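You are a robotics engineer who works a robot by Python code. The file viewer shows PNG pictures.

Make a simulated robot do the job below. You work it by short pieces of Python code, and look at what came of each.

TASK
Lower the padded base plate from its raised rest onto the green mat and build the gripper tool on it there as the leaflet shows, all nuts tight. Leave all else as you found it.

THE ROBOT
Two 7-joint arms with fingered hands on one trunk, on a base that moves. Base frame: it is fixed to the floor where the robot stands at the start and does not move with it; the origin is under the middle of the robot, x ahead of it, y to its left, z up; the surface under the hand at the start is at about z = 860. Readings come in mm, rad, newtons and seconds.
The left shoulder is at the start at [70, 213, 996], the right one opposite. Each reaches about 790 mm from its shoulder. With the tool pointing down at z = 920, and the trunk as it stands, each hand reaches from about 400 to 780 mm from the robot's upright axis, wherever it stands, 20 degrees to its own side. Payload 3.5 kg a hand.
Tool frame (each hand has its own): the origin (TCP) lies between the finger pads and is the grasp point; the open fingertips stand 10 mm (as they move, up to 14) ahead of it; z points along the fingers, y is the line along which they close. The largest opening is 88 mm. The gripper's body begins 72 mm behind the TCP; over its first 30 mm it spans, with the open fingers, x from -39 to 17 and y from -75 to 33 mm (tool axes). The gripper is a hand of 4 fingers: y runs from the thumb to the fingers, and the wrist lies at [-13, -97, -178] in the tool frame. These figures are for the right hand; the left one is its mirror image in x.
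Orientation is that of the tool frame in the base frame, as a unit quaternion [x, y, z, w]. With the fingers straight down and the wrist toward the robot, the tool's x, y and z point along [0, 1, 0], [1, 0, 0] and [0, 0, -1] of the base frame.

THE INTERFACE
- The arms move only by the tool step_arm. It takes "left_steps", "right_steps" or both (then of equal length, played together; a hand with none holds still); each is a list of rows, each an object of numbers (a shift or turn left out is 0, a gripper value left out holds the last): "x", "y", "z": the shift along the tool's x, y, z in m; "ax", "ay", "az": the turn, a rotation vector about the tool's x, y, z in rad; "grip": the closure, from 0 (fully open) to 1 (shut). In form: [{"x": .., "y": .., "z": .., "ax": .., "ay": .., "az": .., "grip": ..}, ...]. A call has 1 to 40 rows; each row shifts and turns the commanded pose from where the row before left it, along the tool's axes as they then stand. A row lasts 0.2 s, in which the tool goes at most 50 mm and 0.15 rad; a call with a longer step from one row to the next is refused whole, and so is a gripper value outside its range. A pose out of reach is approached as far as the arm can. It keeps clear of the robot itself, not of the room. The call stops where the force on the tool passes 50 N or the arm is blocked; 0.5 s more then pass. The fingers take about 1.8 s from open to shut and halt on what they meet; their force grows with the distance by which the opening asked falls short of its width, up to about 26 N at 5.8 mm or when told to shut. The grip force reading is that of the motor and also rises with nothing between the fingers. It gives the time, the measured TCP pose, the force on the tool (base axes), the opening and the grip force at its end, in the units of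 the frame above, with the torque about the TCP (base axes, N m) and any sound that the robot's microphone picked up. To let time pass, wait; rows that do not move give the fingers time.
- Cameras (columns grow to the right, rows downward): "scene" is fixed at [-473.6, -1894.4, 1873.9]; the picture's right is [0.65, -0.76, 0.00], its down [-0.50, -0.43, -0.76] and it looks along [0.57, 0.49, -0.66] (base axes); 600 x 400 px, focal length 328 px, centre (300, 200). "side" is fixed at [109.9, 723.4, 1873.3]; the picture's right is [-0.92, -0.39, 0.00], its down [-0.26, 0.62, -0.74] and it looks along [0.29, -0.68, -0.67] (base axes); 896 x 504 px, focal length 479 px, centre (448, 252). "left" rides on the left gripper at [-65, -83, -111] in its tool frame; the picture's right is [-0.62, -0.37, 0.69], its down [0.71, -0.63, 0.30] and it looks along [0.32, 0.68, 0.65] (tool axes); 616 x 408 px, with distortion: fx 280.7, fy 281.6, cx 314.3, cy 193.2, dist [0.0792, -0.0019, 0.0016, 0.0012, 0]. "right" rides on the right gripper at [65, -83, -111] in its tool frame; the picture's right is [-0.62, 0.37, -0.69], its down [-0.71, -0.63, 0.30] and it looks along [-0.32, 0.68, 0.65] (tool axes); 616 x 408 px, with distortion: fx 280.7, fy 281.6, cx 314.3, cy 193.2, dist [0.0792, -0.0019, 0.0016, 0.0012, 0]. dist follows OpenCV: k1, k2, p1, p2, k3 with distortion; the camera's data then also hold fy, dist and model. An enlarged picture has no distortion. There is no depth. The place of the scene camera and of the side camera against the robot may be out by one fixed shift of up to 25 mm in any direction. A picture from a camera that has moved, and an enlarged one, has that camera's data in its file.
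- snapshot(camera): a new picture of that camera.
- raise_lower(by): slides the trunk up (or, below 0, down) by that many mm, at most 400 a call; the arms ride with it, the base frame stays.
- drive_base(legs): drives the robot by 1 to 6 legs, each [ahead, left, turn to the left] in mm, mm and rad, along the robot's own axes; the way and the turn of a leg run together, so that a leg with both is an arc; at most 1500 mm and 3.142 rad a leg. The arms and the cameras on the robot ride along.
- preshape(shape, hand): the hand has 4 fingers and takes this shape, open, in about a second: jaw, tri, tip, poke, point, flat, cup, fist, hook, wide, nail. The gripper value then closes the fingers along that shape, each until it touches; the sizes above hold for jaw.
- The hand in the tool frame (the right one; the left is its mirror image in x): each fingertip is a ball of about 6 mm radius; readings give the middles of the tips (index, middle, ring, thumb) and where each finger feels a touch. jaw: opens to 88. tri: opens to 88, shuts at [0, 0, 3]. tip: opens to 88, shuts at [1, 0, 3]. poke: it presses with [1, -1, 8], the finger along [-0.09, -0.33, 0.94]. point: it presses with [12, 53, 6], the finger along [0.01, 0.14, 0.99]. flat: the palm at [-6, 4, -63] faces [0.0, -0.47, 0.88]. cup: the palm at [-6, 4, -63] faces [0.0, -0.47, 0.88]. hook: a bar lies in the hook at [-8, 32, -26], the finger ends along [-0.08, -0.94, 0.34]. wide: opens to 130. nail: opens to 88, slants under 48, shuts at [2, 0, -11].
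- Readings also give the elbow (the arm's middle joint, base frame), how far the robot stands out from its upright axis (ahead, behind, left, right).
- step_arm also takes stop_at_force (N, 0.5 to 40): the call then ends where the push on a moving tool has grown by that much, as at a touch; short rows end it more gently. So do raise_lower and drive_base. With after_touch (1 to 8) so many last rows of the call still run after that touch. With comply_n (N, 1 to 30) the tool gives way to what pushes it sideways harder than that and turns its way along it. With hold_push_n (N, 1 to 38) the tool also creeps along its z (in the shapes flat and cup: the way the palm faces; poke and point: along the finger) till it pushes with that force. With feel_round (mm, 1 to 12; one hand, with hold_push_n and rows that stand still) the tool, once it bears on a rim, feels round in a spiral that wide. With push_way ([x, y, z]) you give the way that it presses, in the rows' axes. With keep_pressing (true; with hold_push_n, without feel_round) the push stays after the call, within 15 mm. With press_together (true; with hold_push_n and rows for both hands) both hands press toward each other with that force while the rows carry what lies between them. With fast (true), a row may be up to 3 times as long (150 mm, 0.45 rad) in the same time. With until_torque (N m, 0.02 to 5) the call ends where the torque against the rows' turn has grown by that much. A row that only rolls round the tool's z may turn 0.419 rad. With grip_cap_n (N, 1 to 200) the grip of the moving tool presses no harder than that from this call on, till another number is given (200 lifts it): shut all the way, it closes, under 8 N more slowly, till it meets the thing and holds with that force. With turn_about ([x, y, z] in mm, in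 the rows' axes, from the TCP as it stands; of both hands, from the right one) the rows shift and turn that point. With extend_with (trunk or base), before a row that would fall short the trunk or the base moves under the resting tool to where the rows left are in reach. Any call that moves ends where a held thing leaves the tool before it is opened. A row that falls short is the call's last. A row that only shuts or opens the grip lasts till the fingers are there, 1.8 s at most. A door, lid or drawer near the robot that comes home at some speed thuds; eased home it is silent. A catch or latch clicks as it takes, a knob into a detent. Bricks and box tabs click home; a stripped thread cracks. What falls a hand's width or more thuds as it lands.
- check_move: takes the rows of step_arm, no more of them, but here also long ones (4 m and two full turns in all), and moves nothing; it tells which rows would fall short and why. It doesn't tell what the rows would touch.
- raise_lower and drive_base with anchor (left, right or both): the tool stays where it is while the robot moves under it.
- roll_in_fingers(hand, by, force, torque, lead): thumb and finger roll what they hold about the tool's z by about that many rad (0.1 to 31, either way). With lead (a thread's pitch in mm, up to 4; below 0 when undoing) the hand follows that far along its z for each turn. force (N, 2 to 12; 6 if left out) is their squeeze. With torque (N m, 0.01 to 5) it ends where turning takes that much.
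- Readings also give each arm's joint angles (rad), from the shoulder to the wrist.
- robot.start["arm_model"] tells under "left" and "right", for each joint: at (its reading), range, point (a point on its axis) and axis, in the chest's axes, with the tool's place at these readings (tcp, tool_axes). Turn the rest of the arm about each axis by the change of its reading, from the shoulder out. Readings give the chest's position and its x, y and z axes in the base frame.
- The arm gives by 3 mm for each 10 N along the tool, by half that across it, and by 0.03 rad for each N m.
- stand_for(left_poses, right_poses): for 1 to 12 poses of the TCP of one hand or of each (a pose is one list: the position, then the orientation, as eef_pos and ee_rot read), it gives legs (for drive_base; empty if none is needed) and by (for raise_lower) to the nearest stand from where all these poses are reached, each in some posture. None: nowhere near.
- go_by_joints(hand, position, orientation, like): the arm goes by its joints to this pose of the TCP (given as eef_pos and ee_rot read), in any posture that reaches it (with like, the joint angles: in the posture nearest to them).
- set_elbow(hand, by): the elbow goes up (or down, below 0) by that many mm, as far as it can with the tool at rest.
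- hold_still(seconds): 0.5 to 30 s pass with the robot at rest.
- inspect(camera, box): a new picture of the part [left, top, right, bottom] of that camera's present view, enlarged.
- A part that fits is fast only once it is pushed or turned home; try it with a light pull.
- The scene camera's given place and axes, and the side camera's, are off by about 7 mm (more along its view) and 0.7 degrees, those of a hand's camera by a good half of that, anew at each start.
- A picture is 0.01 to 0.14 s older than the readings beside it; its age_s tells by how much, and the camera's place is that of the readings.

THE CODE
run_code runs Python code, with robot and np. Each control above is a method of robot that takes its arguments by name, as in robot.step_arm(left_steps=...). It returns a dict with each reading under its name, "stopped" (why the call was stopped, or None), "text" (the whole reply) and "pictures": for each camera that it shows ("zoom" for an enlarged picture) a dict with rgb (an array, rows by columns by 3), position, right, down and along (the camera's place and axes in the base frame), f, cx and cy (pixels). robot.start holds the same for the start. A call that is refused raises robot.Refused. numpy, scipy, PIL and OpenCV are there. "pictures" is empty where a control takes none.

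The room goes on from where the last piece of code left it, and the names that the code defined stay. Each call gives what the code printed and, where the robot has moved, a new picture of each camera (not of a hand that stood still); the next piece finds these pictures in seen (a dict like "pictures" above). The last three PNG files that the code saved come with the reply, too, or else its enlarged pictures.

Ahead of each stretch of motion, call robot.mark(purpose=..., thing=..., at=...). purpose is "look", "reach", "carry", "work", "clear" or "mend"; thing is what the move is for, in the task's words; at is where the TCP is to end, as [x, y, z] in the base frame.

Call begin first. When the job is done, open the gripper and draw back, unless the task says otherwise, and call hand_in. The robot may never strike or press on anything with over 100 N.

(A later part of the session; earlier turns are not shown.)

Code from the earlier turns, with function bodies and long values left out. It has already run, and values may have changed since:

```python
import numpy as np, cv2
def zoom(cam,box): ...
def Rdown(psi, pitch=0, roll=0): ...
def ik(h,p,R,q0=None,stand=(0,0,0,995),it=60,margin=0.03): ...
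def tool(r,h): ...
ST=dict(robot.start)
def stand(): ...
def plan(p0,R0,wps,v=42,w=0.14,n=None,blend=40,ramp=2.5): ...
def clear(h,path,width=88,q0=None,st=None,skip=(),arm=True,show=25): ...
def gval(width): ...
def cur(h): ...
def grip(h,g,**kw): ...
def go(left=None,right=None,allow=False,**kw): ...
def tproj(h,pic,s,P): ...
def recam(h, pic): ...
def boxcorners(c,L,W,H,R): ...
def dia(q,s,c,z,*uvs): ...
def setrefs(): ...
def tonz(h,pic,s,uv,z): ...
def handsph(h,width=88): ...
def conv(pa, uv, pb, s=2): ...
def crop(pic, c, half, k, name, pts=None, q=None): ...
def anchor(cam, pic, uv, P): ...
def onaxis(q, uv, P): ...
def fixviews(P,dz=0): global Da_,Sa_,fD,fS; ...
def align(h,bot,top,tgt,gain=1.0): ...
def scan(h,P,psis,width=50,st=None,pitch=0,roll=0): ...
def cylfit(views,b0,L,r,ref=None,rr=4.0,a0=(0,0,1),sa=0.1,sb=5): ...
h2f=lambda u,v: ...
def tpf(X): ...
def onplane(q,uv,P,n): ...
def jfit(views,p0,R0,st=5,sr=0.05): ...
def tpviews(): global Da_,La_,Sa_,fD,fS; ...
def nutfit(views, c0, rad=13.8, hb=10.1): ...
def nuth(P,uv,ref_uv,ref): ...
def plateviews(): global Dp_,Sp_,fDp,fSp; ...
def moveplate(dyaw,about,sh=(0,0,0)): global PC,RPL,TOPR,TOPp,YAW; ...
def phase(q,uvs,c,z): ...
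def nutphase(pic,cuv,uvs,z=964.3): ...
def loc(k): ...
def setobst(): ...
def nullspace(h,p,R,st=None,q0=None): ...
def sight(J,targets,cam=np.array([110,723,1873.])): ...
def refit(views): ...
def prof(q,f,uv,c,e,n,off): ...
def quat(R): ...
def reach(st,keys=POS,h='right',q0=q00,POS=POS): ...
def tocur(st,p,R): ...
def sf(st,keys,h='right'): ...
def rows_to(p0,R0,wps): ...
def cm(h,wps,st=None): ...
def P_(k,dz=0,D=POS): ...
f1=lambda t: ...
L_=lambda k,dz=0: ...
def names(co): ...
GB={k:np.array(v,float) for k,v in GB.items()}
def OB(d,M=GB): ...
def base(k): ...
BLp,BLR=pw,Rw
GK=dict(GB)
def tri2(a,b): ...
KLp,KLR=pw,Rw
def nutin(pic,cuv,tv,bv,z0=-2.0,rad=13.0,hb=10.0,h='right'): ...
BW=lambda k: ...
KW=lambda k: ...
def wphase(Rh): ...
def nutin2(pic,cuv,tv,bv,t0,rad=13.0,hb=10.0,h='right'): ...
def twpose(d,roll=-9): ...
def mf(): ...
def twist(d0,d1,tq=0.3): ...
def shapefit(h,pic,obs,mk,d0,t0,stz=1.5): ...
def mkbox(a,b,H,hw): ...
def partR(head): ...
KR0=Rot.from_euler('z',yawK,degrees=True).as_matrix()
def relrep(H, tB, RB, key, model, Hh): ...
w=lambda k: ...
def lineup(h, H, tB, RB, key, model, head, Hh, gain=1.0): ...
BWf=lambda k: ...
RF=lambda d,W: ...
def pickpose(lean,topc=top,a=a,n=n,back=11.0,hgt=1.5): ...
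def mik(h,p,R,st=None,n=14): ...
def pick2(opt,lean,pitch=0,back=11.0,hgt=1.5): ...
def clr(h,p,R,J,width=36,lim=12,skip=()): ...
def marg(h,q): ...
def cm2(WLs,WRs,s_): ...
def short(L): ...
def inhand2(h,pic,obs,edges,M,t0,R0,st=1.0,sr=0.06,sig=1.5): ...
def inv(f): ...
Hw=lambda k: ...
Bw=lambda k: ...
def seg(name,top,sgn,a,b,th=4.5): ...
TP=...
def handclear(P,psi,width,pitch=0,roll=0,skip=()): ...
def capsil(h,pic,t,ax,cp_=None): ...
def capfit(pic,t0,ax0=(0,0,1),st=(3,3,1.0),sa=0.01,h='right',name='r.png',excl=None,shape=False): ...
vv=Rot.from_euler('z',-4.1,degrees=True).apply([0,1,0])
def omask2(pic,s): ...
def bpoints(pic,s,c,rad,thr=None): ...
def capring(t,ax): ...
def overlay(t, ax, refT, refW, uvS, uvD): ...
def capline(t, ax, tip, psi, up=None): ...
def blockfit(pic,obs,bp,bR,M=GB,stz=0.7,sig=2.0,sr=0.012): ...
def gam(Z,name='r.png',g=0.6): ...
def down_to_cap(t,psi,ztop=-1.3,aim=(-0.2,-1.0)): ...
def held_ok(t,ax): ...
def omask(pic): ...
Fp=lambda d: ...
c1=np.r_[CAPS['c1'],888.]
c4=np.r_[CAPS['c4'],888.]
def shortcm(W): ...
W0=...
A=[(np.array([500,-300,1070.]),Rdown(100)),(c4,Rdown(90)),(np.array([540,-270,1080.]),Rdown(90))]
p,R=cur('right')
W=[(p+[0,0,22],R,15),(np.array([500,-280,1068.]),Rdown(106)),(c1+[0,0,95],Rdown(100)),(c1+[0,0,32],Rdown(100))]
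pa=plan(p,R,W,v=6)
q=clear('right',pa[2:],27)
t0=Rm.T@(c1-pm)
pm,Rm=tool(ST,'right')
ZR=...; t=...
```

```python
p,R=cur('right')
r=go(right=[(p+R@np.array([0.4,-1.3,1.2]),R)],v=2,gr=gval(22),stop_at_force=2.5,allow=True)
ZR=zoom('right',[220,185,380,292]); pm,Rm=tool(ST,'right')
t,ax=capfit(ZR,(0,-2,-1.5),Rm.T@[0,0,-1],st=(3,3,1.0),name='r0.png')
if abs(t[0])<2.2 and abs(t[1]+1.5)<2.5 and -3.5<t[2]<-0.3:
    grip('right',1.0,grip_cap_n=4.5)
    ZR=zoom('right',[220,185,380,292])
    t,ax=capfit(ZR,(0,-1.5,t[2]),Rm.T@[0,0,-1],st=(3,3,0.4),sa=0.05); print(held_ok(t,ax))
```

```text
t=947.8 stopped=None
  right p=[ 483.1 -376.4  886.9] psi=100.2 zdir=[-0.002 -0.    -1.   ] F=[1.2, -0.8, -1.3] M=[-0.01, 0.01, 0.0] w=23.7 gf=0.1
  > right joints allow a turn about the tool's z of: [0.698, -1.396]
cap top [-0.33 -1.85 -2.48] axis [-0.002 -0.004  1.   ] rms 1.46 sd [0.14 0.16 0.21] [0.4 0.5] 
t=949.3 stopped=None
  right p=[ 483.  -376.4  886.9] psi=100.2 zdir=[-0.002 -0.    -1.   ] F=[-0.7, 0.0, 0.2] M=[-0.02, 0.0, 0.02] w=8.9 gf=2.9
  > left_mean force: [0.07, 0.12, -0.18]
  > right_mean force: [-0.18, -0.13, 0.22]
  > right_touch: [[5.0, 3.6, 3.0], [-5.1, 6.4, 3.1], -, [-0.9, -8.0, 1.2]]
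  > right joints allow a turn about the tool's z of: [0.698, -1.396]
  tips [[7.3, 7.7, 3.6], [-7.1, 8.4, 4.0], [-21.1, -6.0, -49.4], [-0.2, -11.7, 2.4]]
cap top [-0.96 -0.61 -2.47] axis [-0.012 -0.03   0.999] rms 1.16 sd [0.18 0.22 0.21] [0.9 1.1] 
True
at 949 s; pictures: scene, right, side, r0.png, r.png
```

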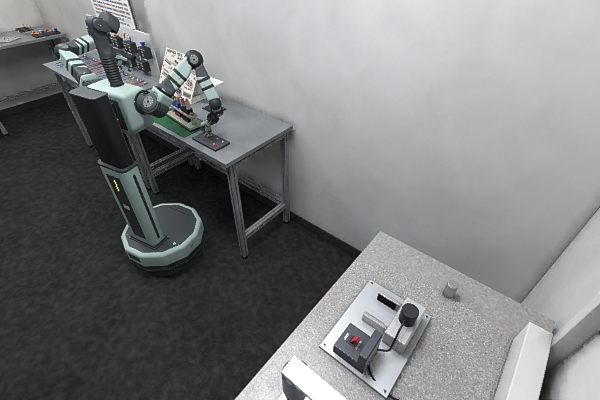

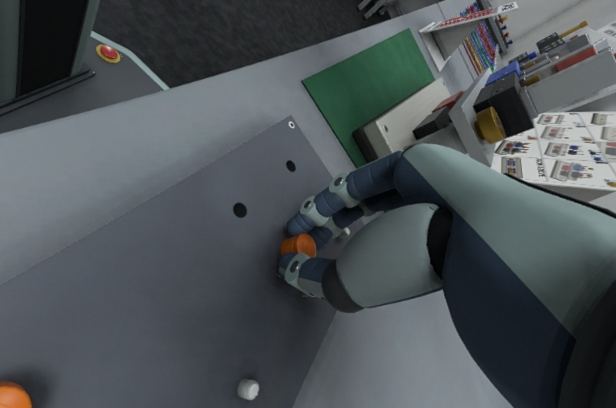

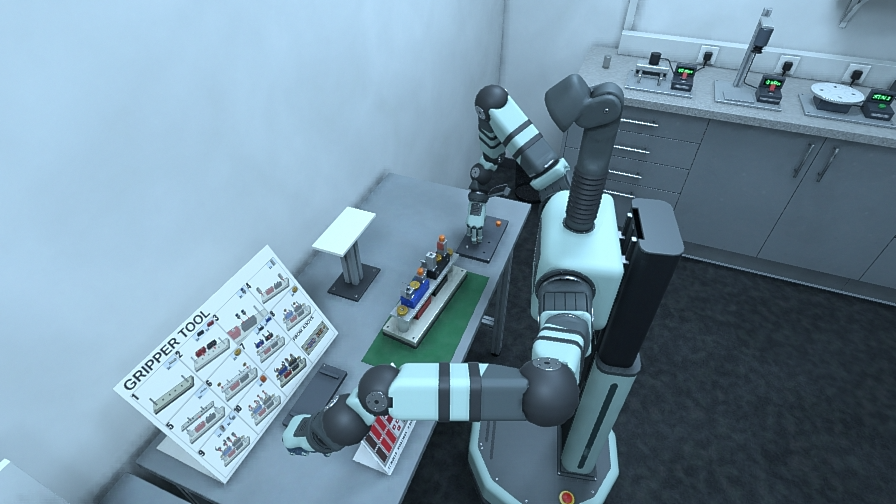

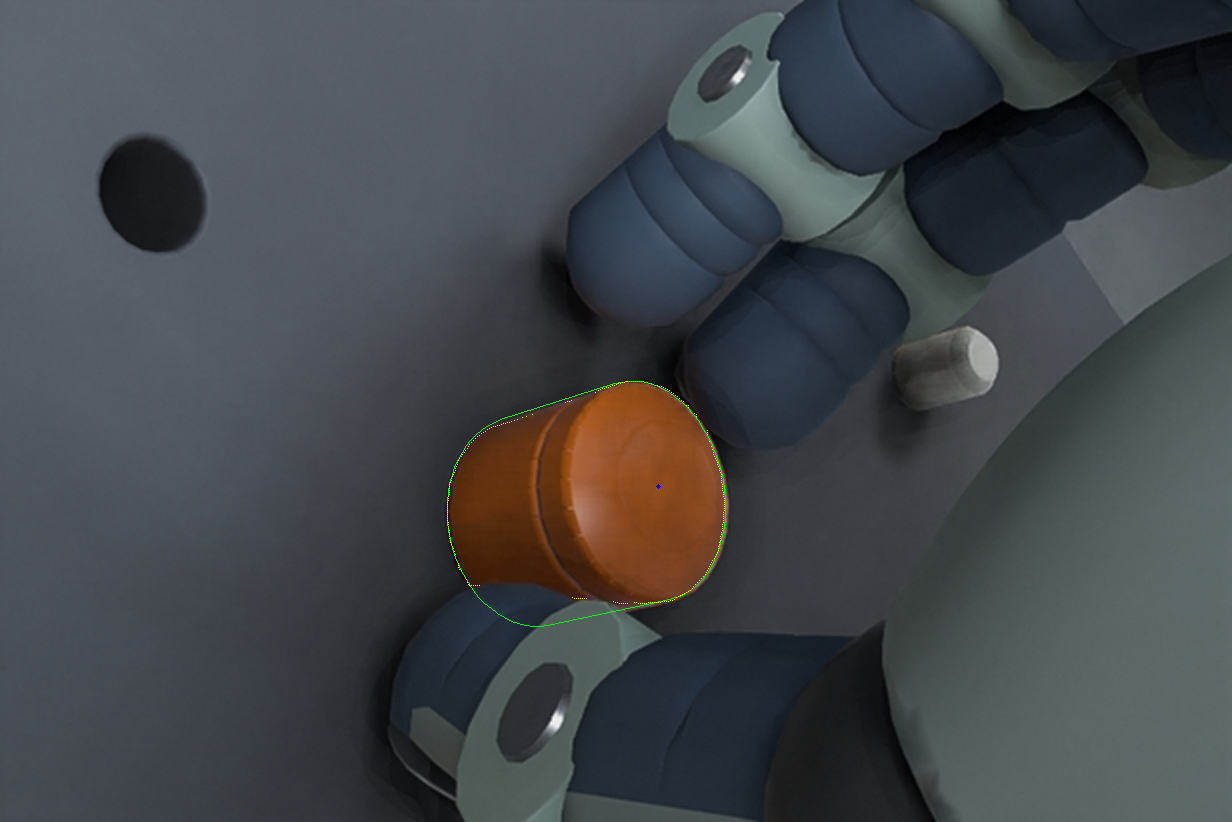

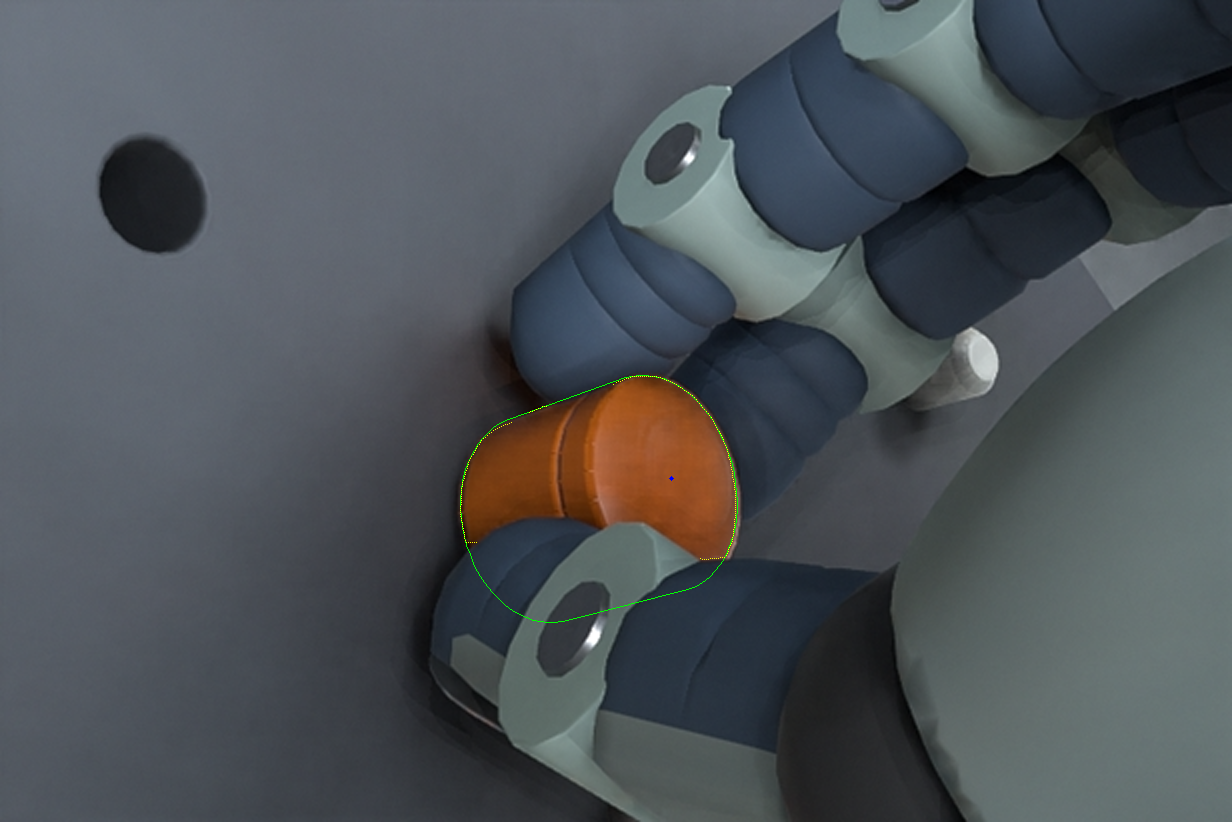

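```python
p,R=cur('right'); T=TP['KL']+[1.2,-1.6,-1]; Rg=Rdown(105); G=T+[0,0,8]-Rg@np.array([-1.3,-0.6,11.1])
W=[(p+[0,0,45],R,15),(np.array([503,-285,1066.]),Rdown(102)),(np.r_[G[:2],1078]-vv*60,Rg),(np.r_[G[:2],1074],Rg,14),(G,Rg)]
pa=plan(p,R,W,v=6); q=clear('right',pa,9,skip=('c1','pin1','tray')); print(q.round(2),G)
robot.mark(purpose='carry',thing='third orange cap onto the left post of the black block',at=[float(x) for x in G-[0,0,15]])
r=go(right=W,v=32)
ZR=zoom('right',[170,165,410,325]); gam(ZR,g=0.7)
Z3=zoom('right',[255,220,345,280]); t,ax=capfit(Z3,t,ax,st=(2,2,0.4),sa=0.05,name='r3.png')
fixviews(TP['KL']+[0,0,8]); gam(ZR,g=0.7)
```

```text
right ikerr 0.1 {'table': (18, 'tip', 0), 'KtipL': (11, 'tip', 67), 'sA': (18, 'tip', 67), 'pin0': (24, 'finger', 0), 'capKR': (24, 'tip', 49)}
[ 2.76 -0.19 -0.15  2.01 -1.07 -0.51 -0.98] [ 519.889005   -112.15690926 1054.6       ]
t=952.8 stopped=None
  right p=[ 522.3 -112.6 1054.3] psi=104.9 zdir=[-0.006  0.001 -1.   ] F=[-0.9, 0.9, 0.1] M=[0.0, 0.01, -0.01] w=9.1 gf=3.0
  > right_touch: [[3.4, 3.8, 2.5], [-5.0, 6.0, 2.2], -, [-1.5, -7.9, 1.6]]
  > right joints allow a turn about the tool's z of: [0.524, -1.222]
cap top [-1.03 -0.75 -2.64] axis [-0.078 -0.019  0.997] rms 1.74 sd [0.15 0.2  0.16] [0.6 0.9]
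at 953 s; pictures: scene, right, side, s.png, d.png, r.png
```

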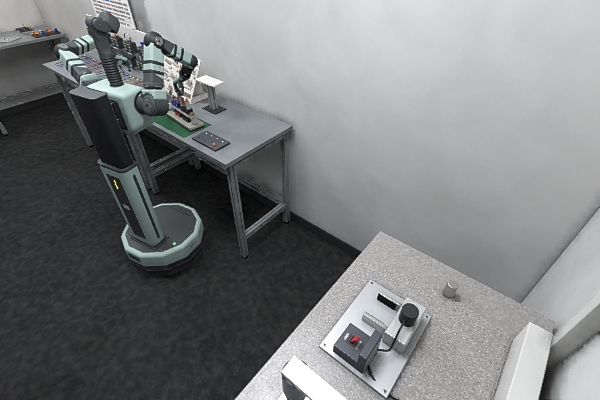

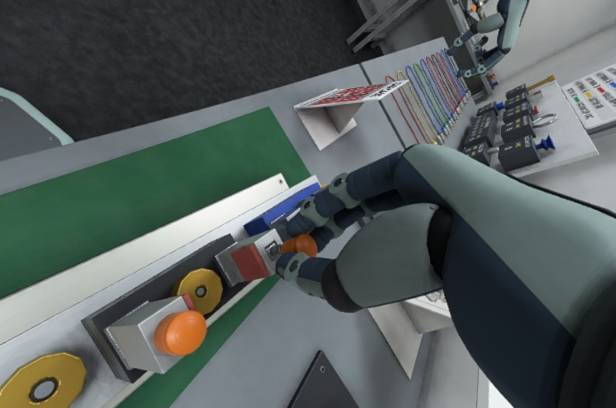

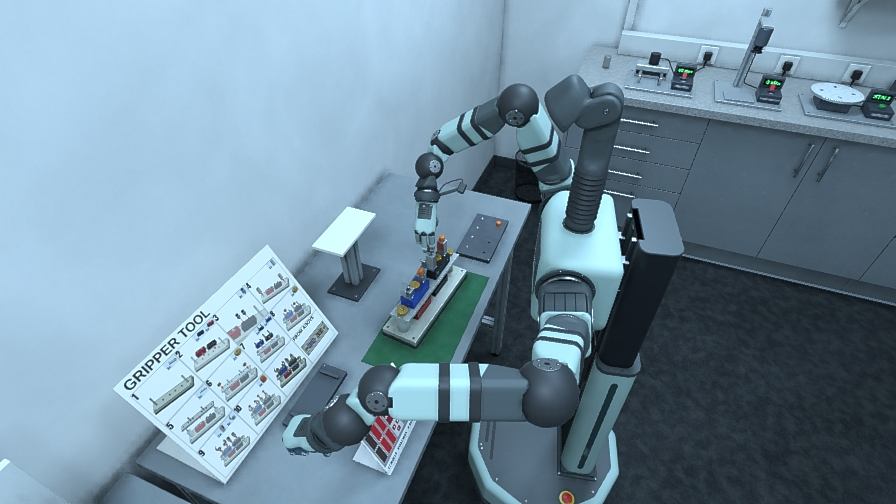

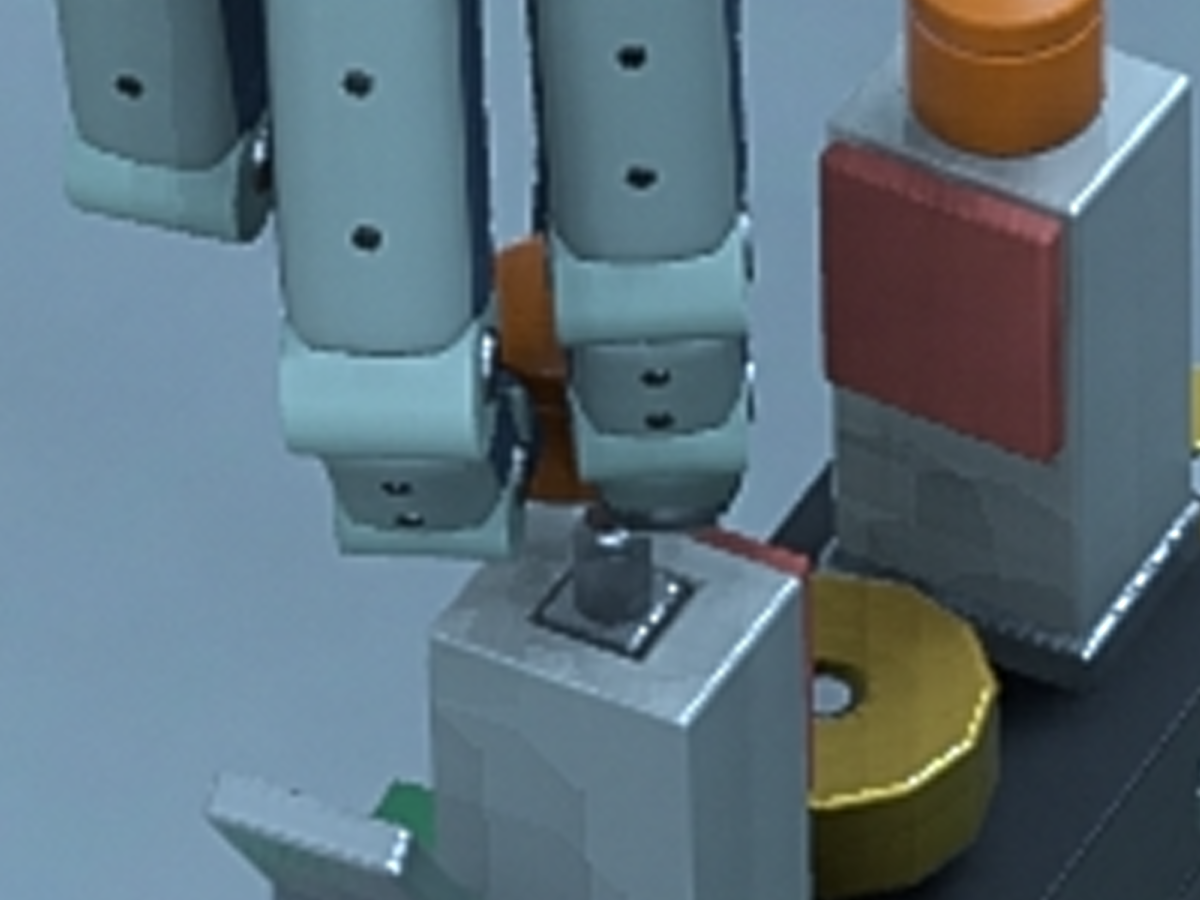

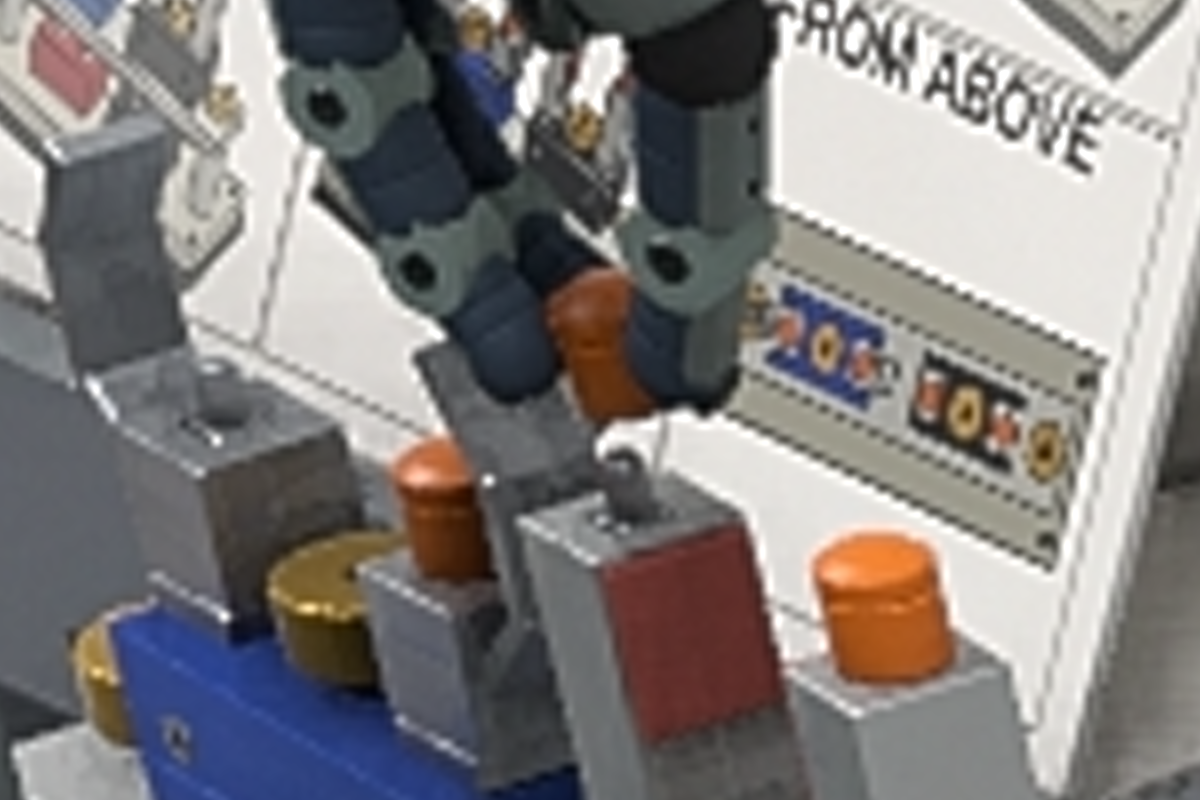

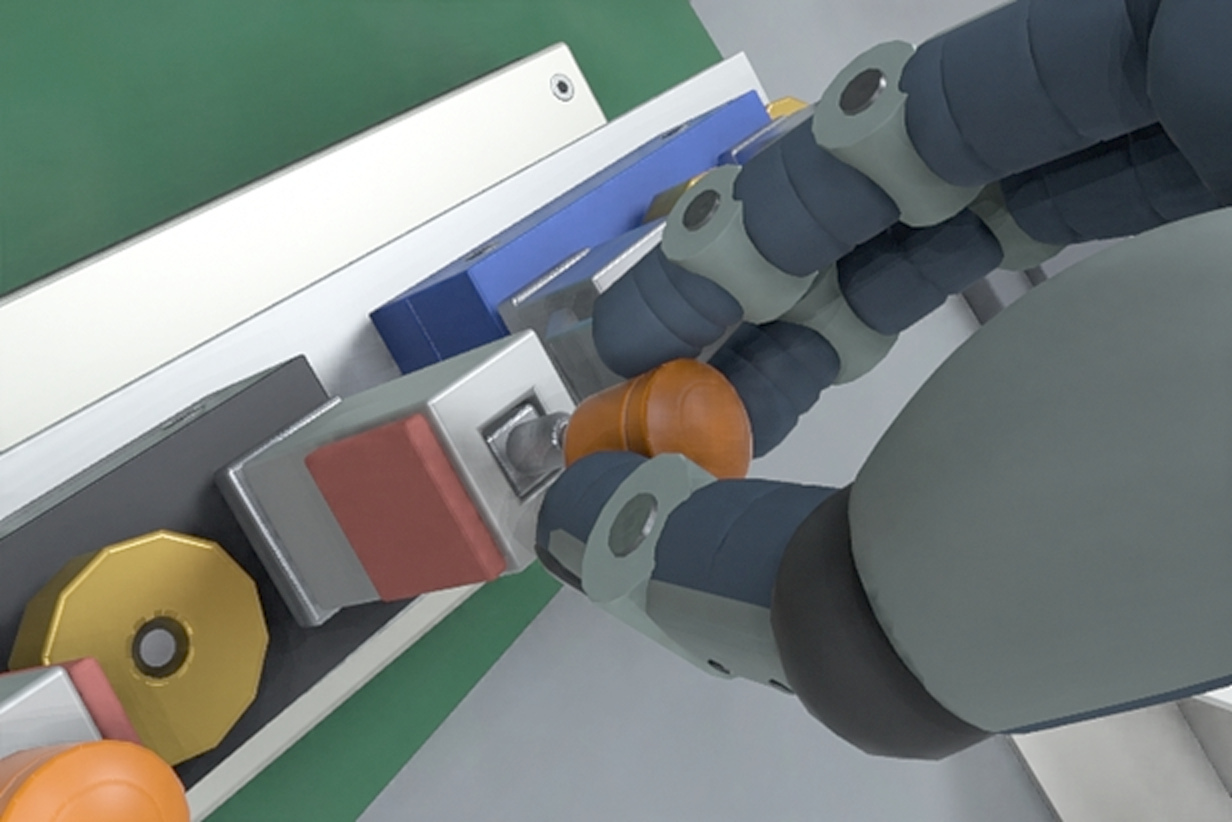

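```python
for k in ('tNR','bNR','tNL'): GK['B'+k]=KR0.T@(BLp+BLR@GB[k]-KLp)
GK['baseL']=np.array([0,31.1,48.2]); GK['stud']=np.array([0,0,12.5])
pm,Rm=tool(ST,'right')
tB,RB=blockfit(ZR,dict(tNL=(303,355),baseL=(531,447),BtNR=(467,270),BbNR=(369,315),BtNL=(755,90),stud=(157,648)),KLp-[0,0,1.0],KR0,M=GK,stz=0.5,sig=2.5)
tip=tB+RB@GK['tipL']; cb=t+ax*13.55
print('tip (tool)',tip.round(2),tproj('right',ZR,2,tip).round(0),'cap bottom',cb.round(2),'rel in block axes',(RB.T@(cb-tip)).round(2),'tip world',pm+Rm@tip)
overlay(t,ax,tip,pm+Rm@tip,(612,525),(620,457))
t,ax=capfit(Z3,t,ax,st=(2,2,0.4),sa=0.05,name='r3.png')
```

```text
block shift (world) [ 1.2 -1.5  0.6] rot [0.6 0.3 0.1] res px [ 0.  1. -5.  3.  4. -0.  1. -1. -3.  0.  2. -2.]
tip (tool) [ 0.65  1.34 18.66] [[570. 437.]] cap bottom [-2.1  -1.01 10.86] rel in block axes [ 3.4  -1.42  7.77] tip world [ 521.21219883 -111.45288987 1035.64421066]
cap top [-0.94 -0.85 -2.71] axis [-0.085 -0.015  0.996] rms 1.73 sd [0.16 0.21 0.17] [0.6 0.9]
at 953 s; pictures: so.png, do.png, r3.png
```

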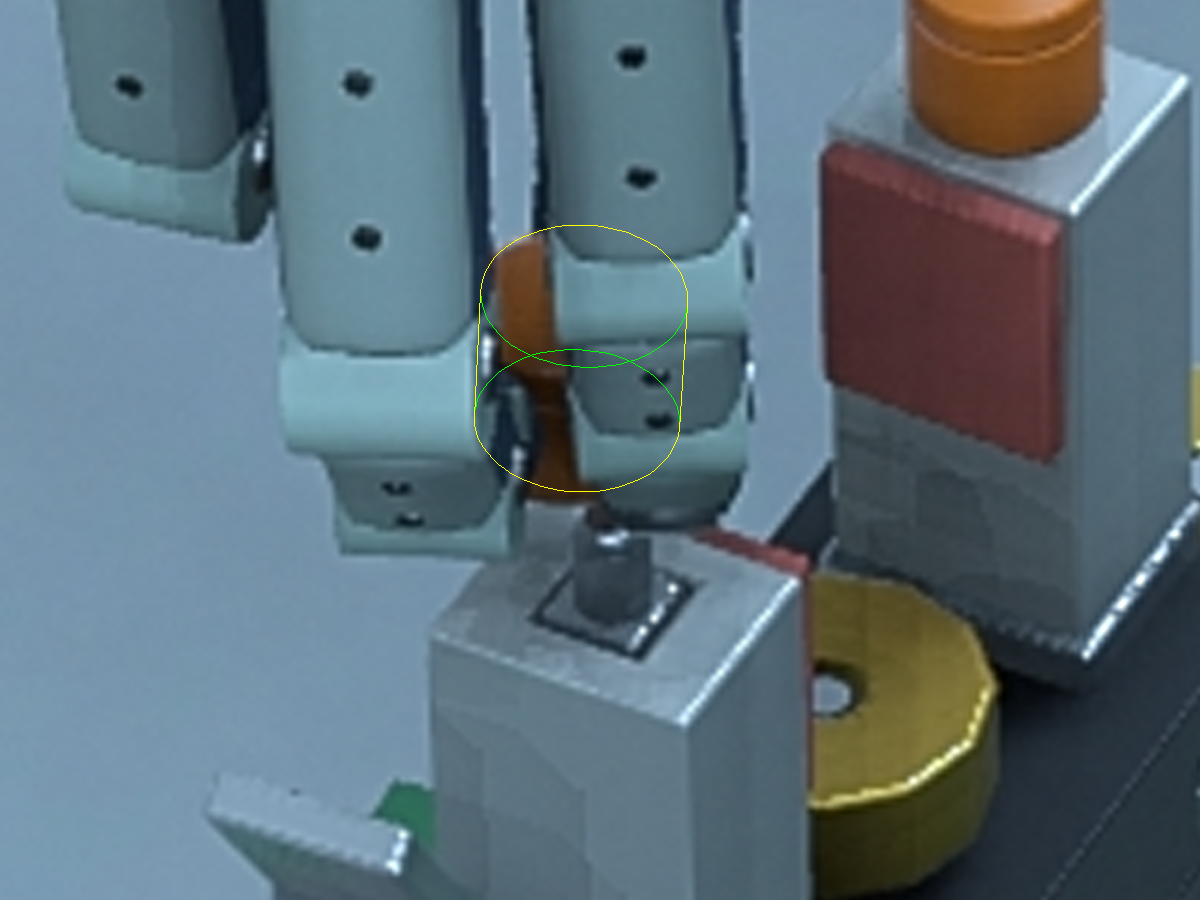

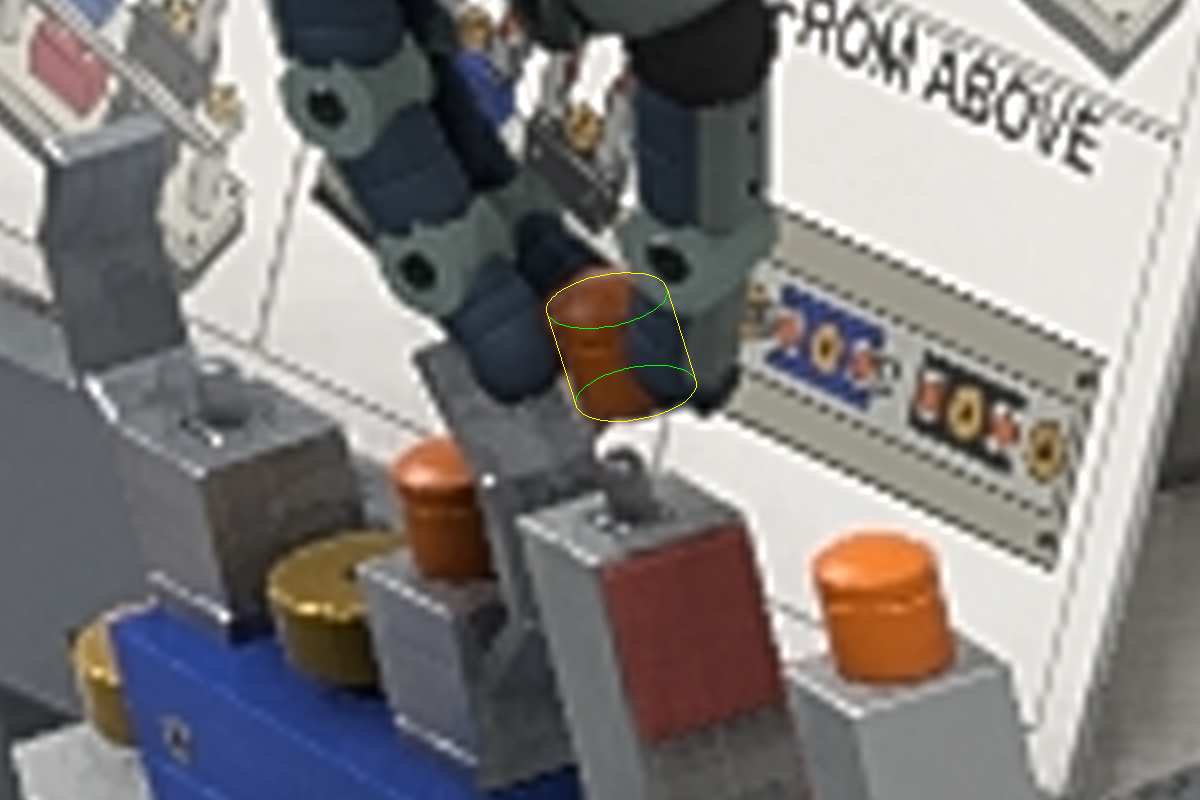

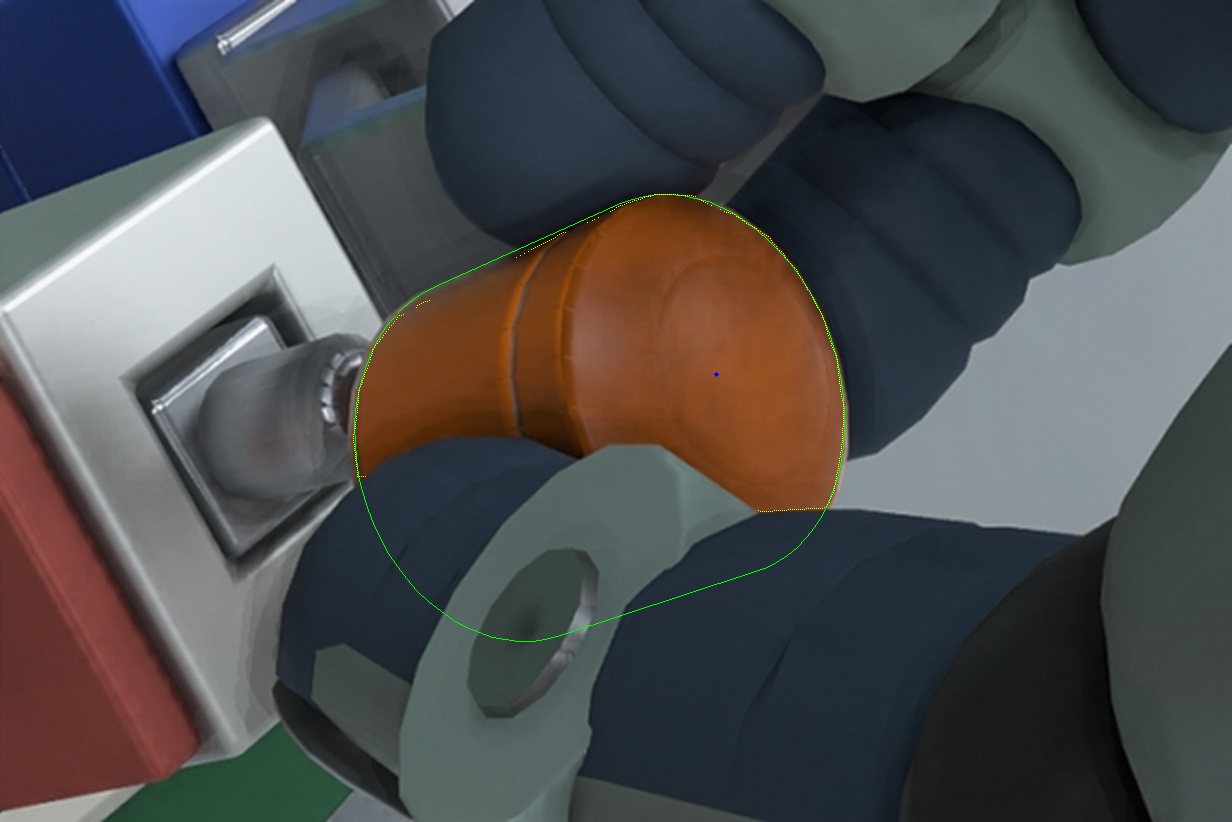

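```python
tip=cb-RB@np.array([3.4,-0.9,7.5]); ax=np.array([-0.07,-0.012,1.]); ax/=np.linalg.norm(ax); t=cb-ax*13.55
F=capline(t,ax,tip,105)
r=go(right=[F(3,0.4,0)],v=3,stop_at_force=2.5,allow=True)
ZR=zoom('right',[170,165,410,325]); 
Z3=zoom('right',[255,220,345,280]); t,ax=capfit(Z3,t,ax,st=(2,2,0.3),sa=0.03,name='r3.png')
fixviews(TP['KL']+[0,0,8]); gam(ZR,g=0.7); pass
```

```text
t=953.9 stopped=None
  right p=[ 519.8 -110.1 1048.8] psi=104.9 zdir=[-0.076 -0.004 -0.997] F=[-0.2, -0.1, 0.5] M=[-0.01, -0.01, 0.02] w=9.0 gf=3.4
  > right_touch: [[3.8, 4.2, 2.5], [-5.6, 5.6, 1.5], -, [-1.7, -8.0, 2.1]]
  > right joints allow a turn about the tool's z of: [0.698, -1.047]
cap top [-1.36 -0.87 -2.83] axis [-0.072 -0.022  0.997] rms 1.72 sd [0.13 0.17 0.14] [0.5 0.8]
at 954 s; pictures: scene, right, side, s.png, d.png, r.png
```

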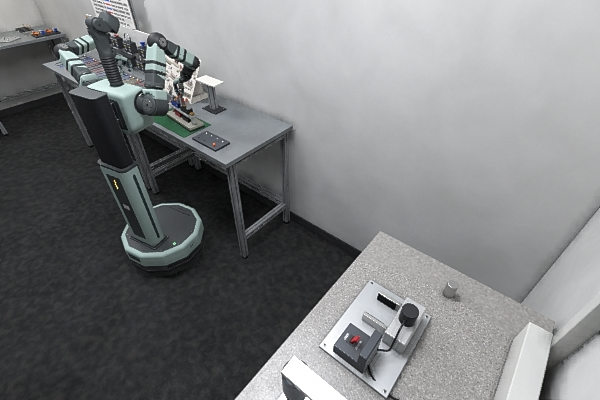

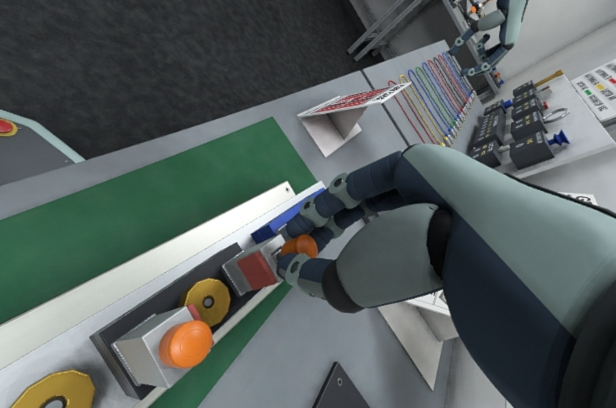

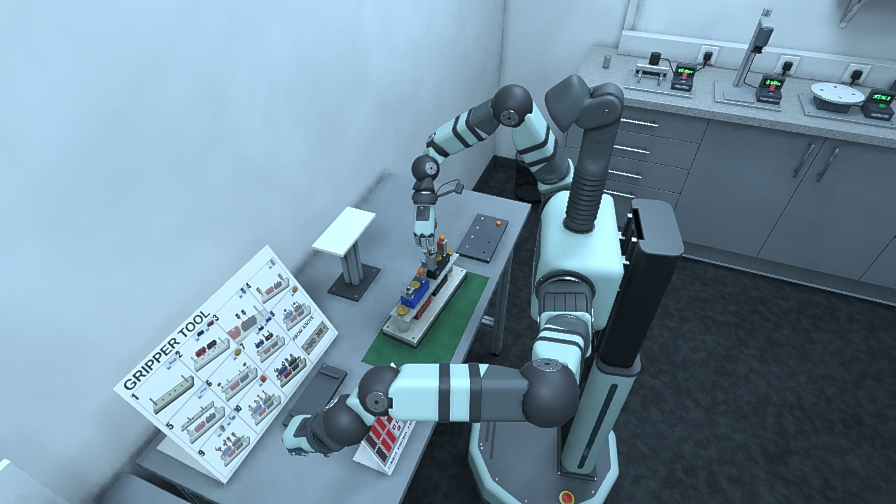

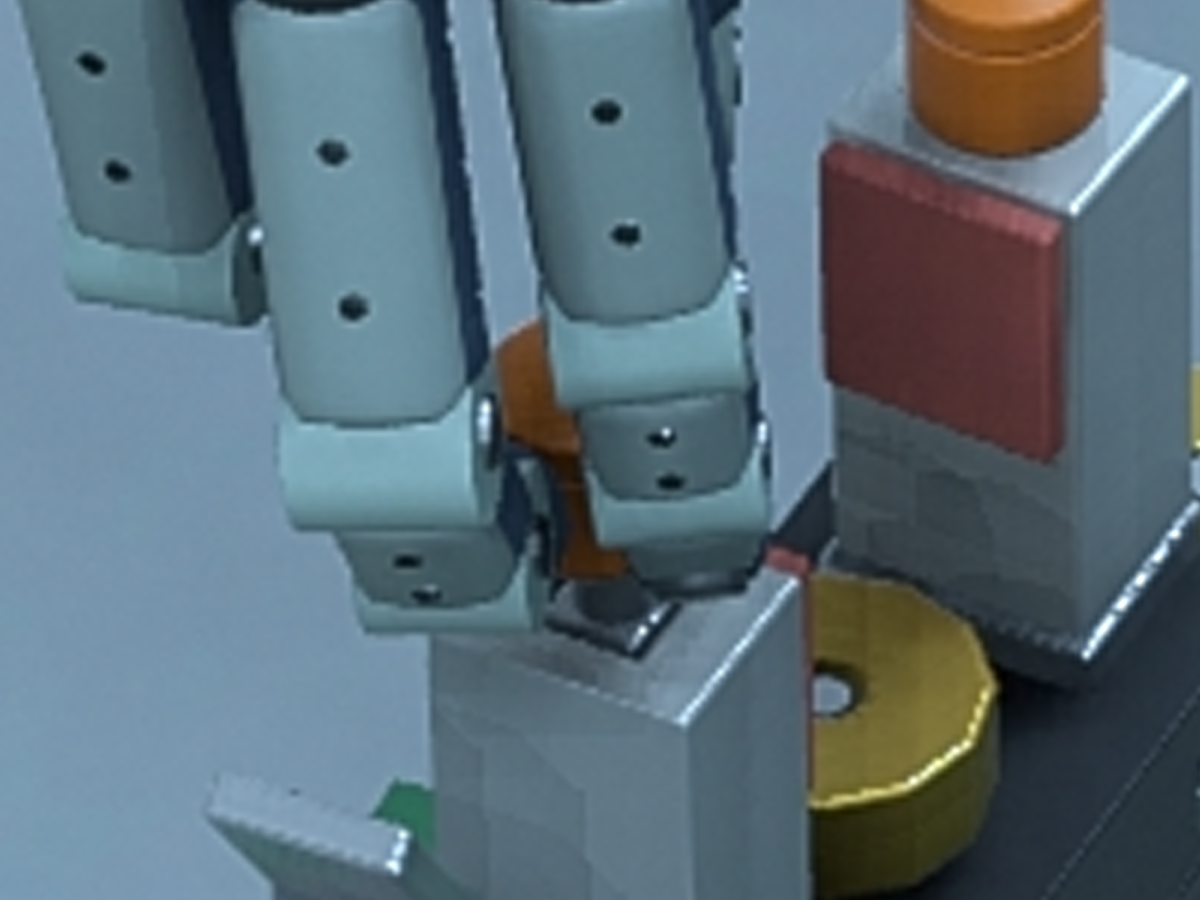

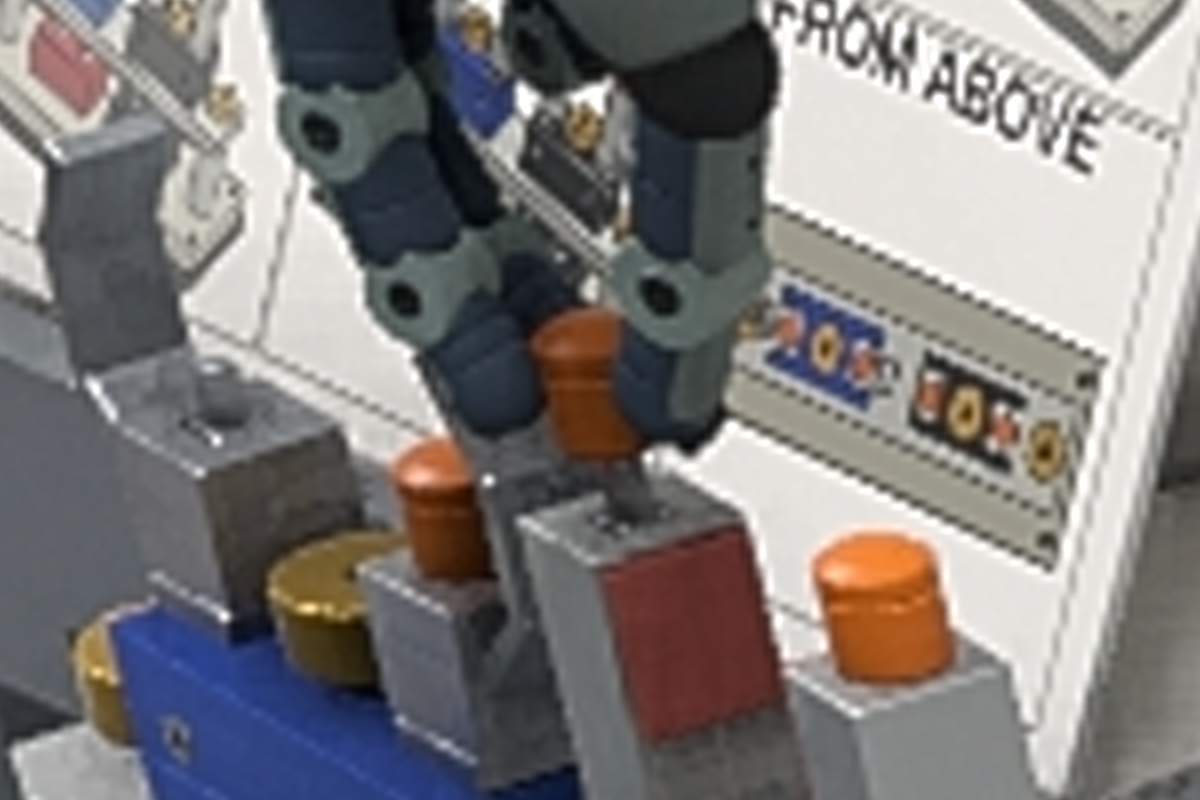

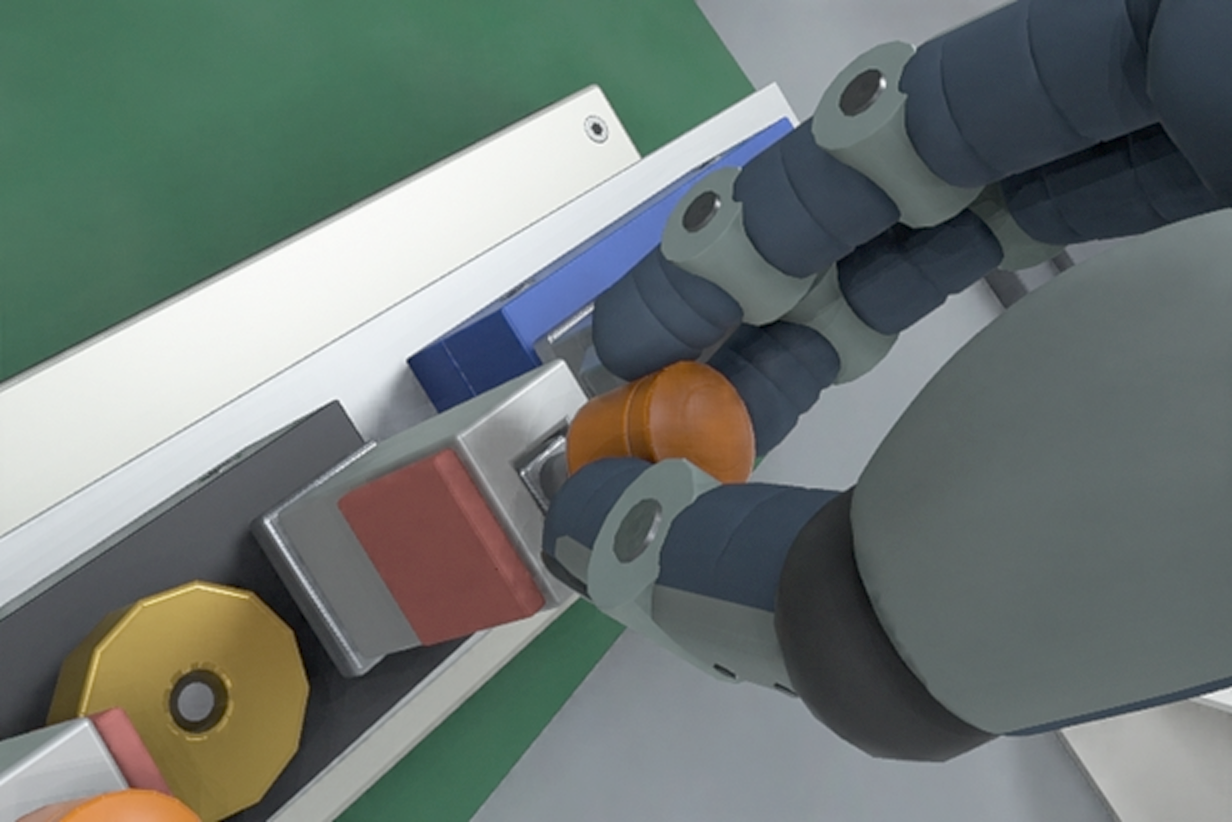

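```python
pm,Rm=tool(ST,'right')
tB,RB=blockfit(ZR,dict(tNL=(338,400),baseL=(567,479),BtNR=(501,308),BbNR=(406,360),BtNL=(786,118),stud=(196,701)),KLp-[0,0,0.7],KR0,M=GK,stz=0.5,sig=2.5)
tip=tB+RB@GK['tipL']; cb=t+ax*13.55
print('tip (tool)',tip.round(2),tproj('right',ZR,2,tip).round(0),'cap bottom',cb.round(2),'rel in block axes',(RB.T@(cb-tip)).round(2),'tip world',pm+Rm@tip)
overlay(t,ax,tip,pm+Rm@tip,(612,525),(620,457))
```

```text
block shift (world) [ 1.  -1.3  0.4] rot [0.8 0.5 0.2] res px [-1.  0. -4.  2.  4. -0.  1. -0. -2. -0.  2. -1.]
tip (tool) [-2.1  -1.49 13.08] [[607. 464.]] cap bottom [-2.34 -1.17 10.68] rel in block axes [0.29 0.36 2.39] tip world [ 521.20743205 -111.04997913 1035.57603657]
at 954 s; pictures: so.png, do.png
```

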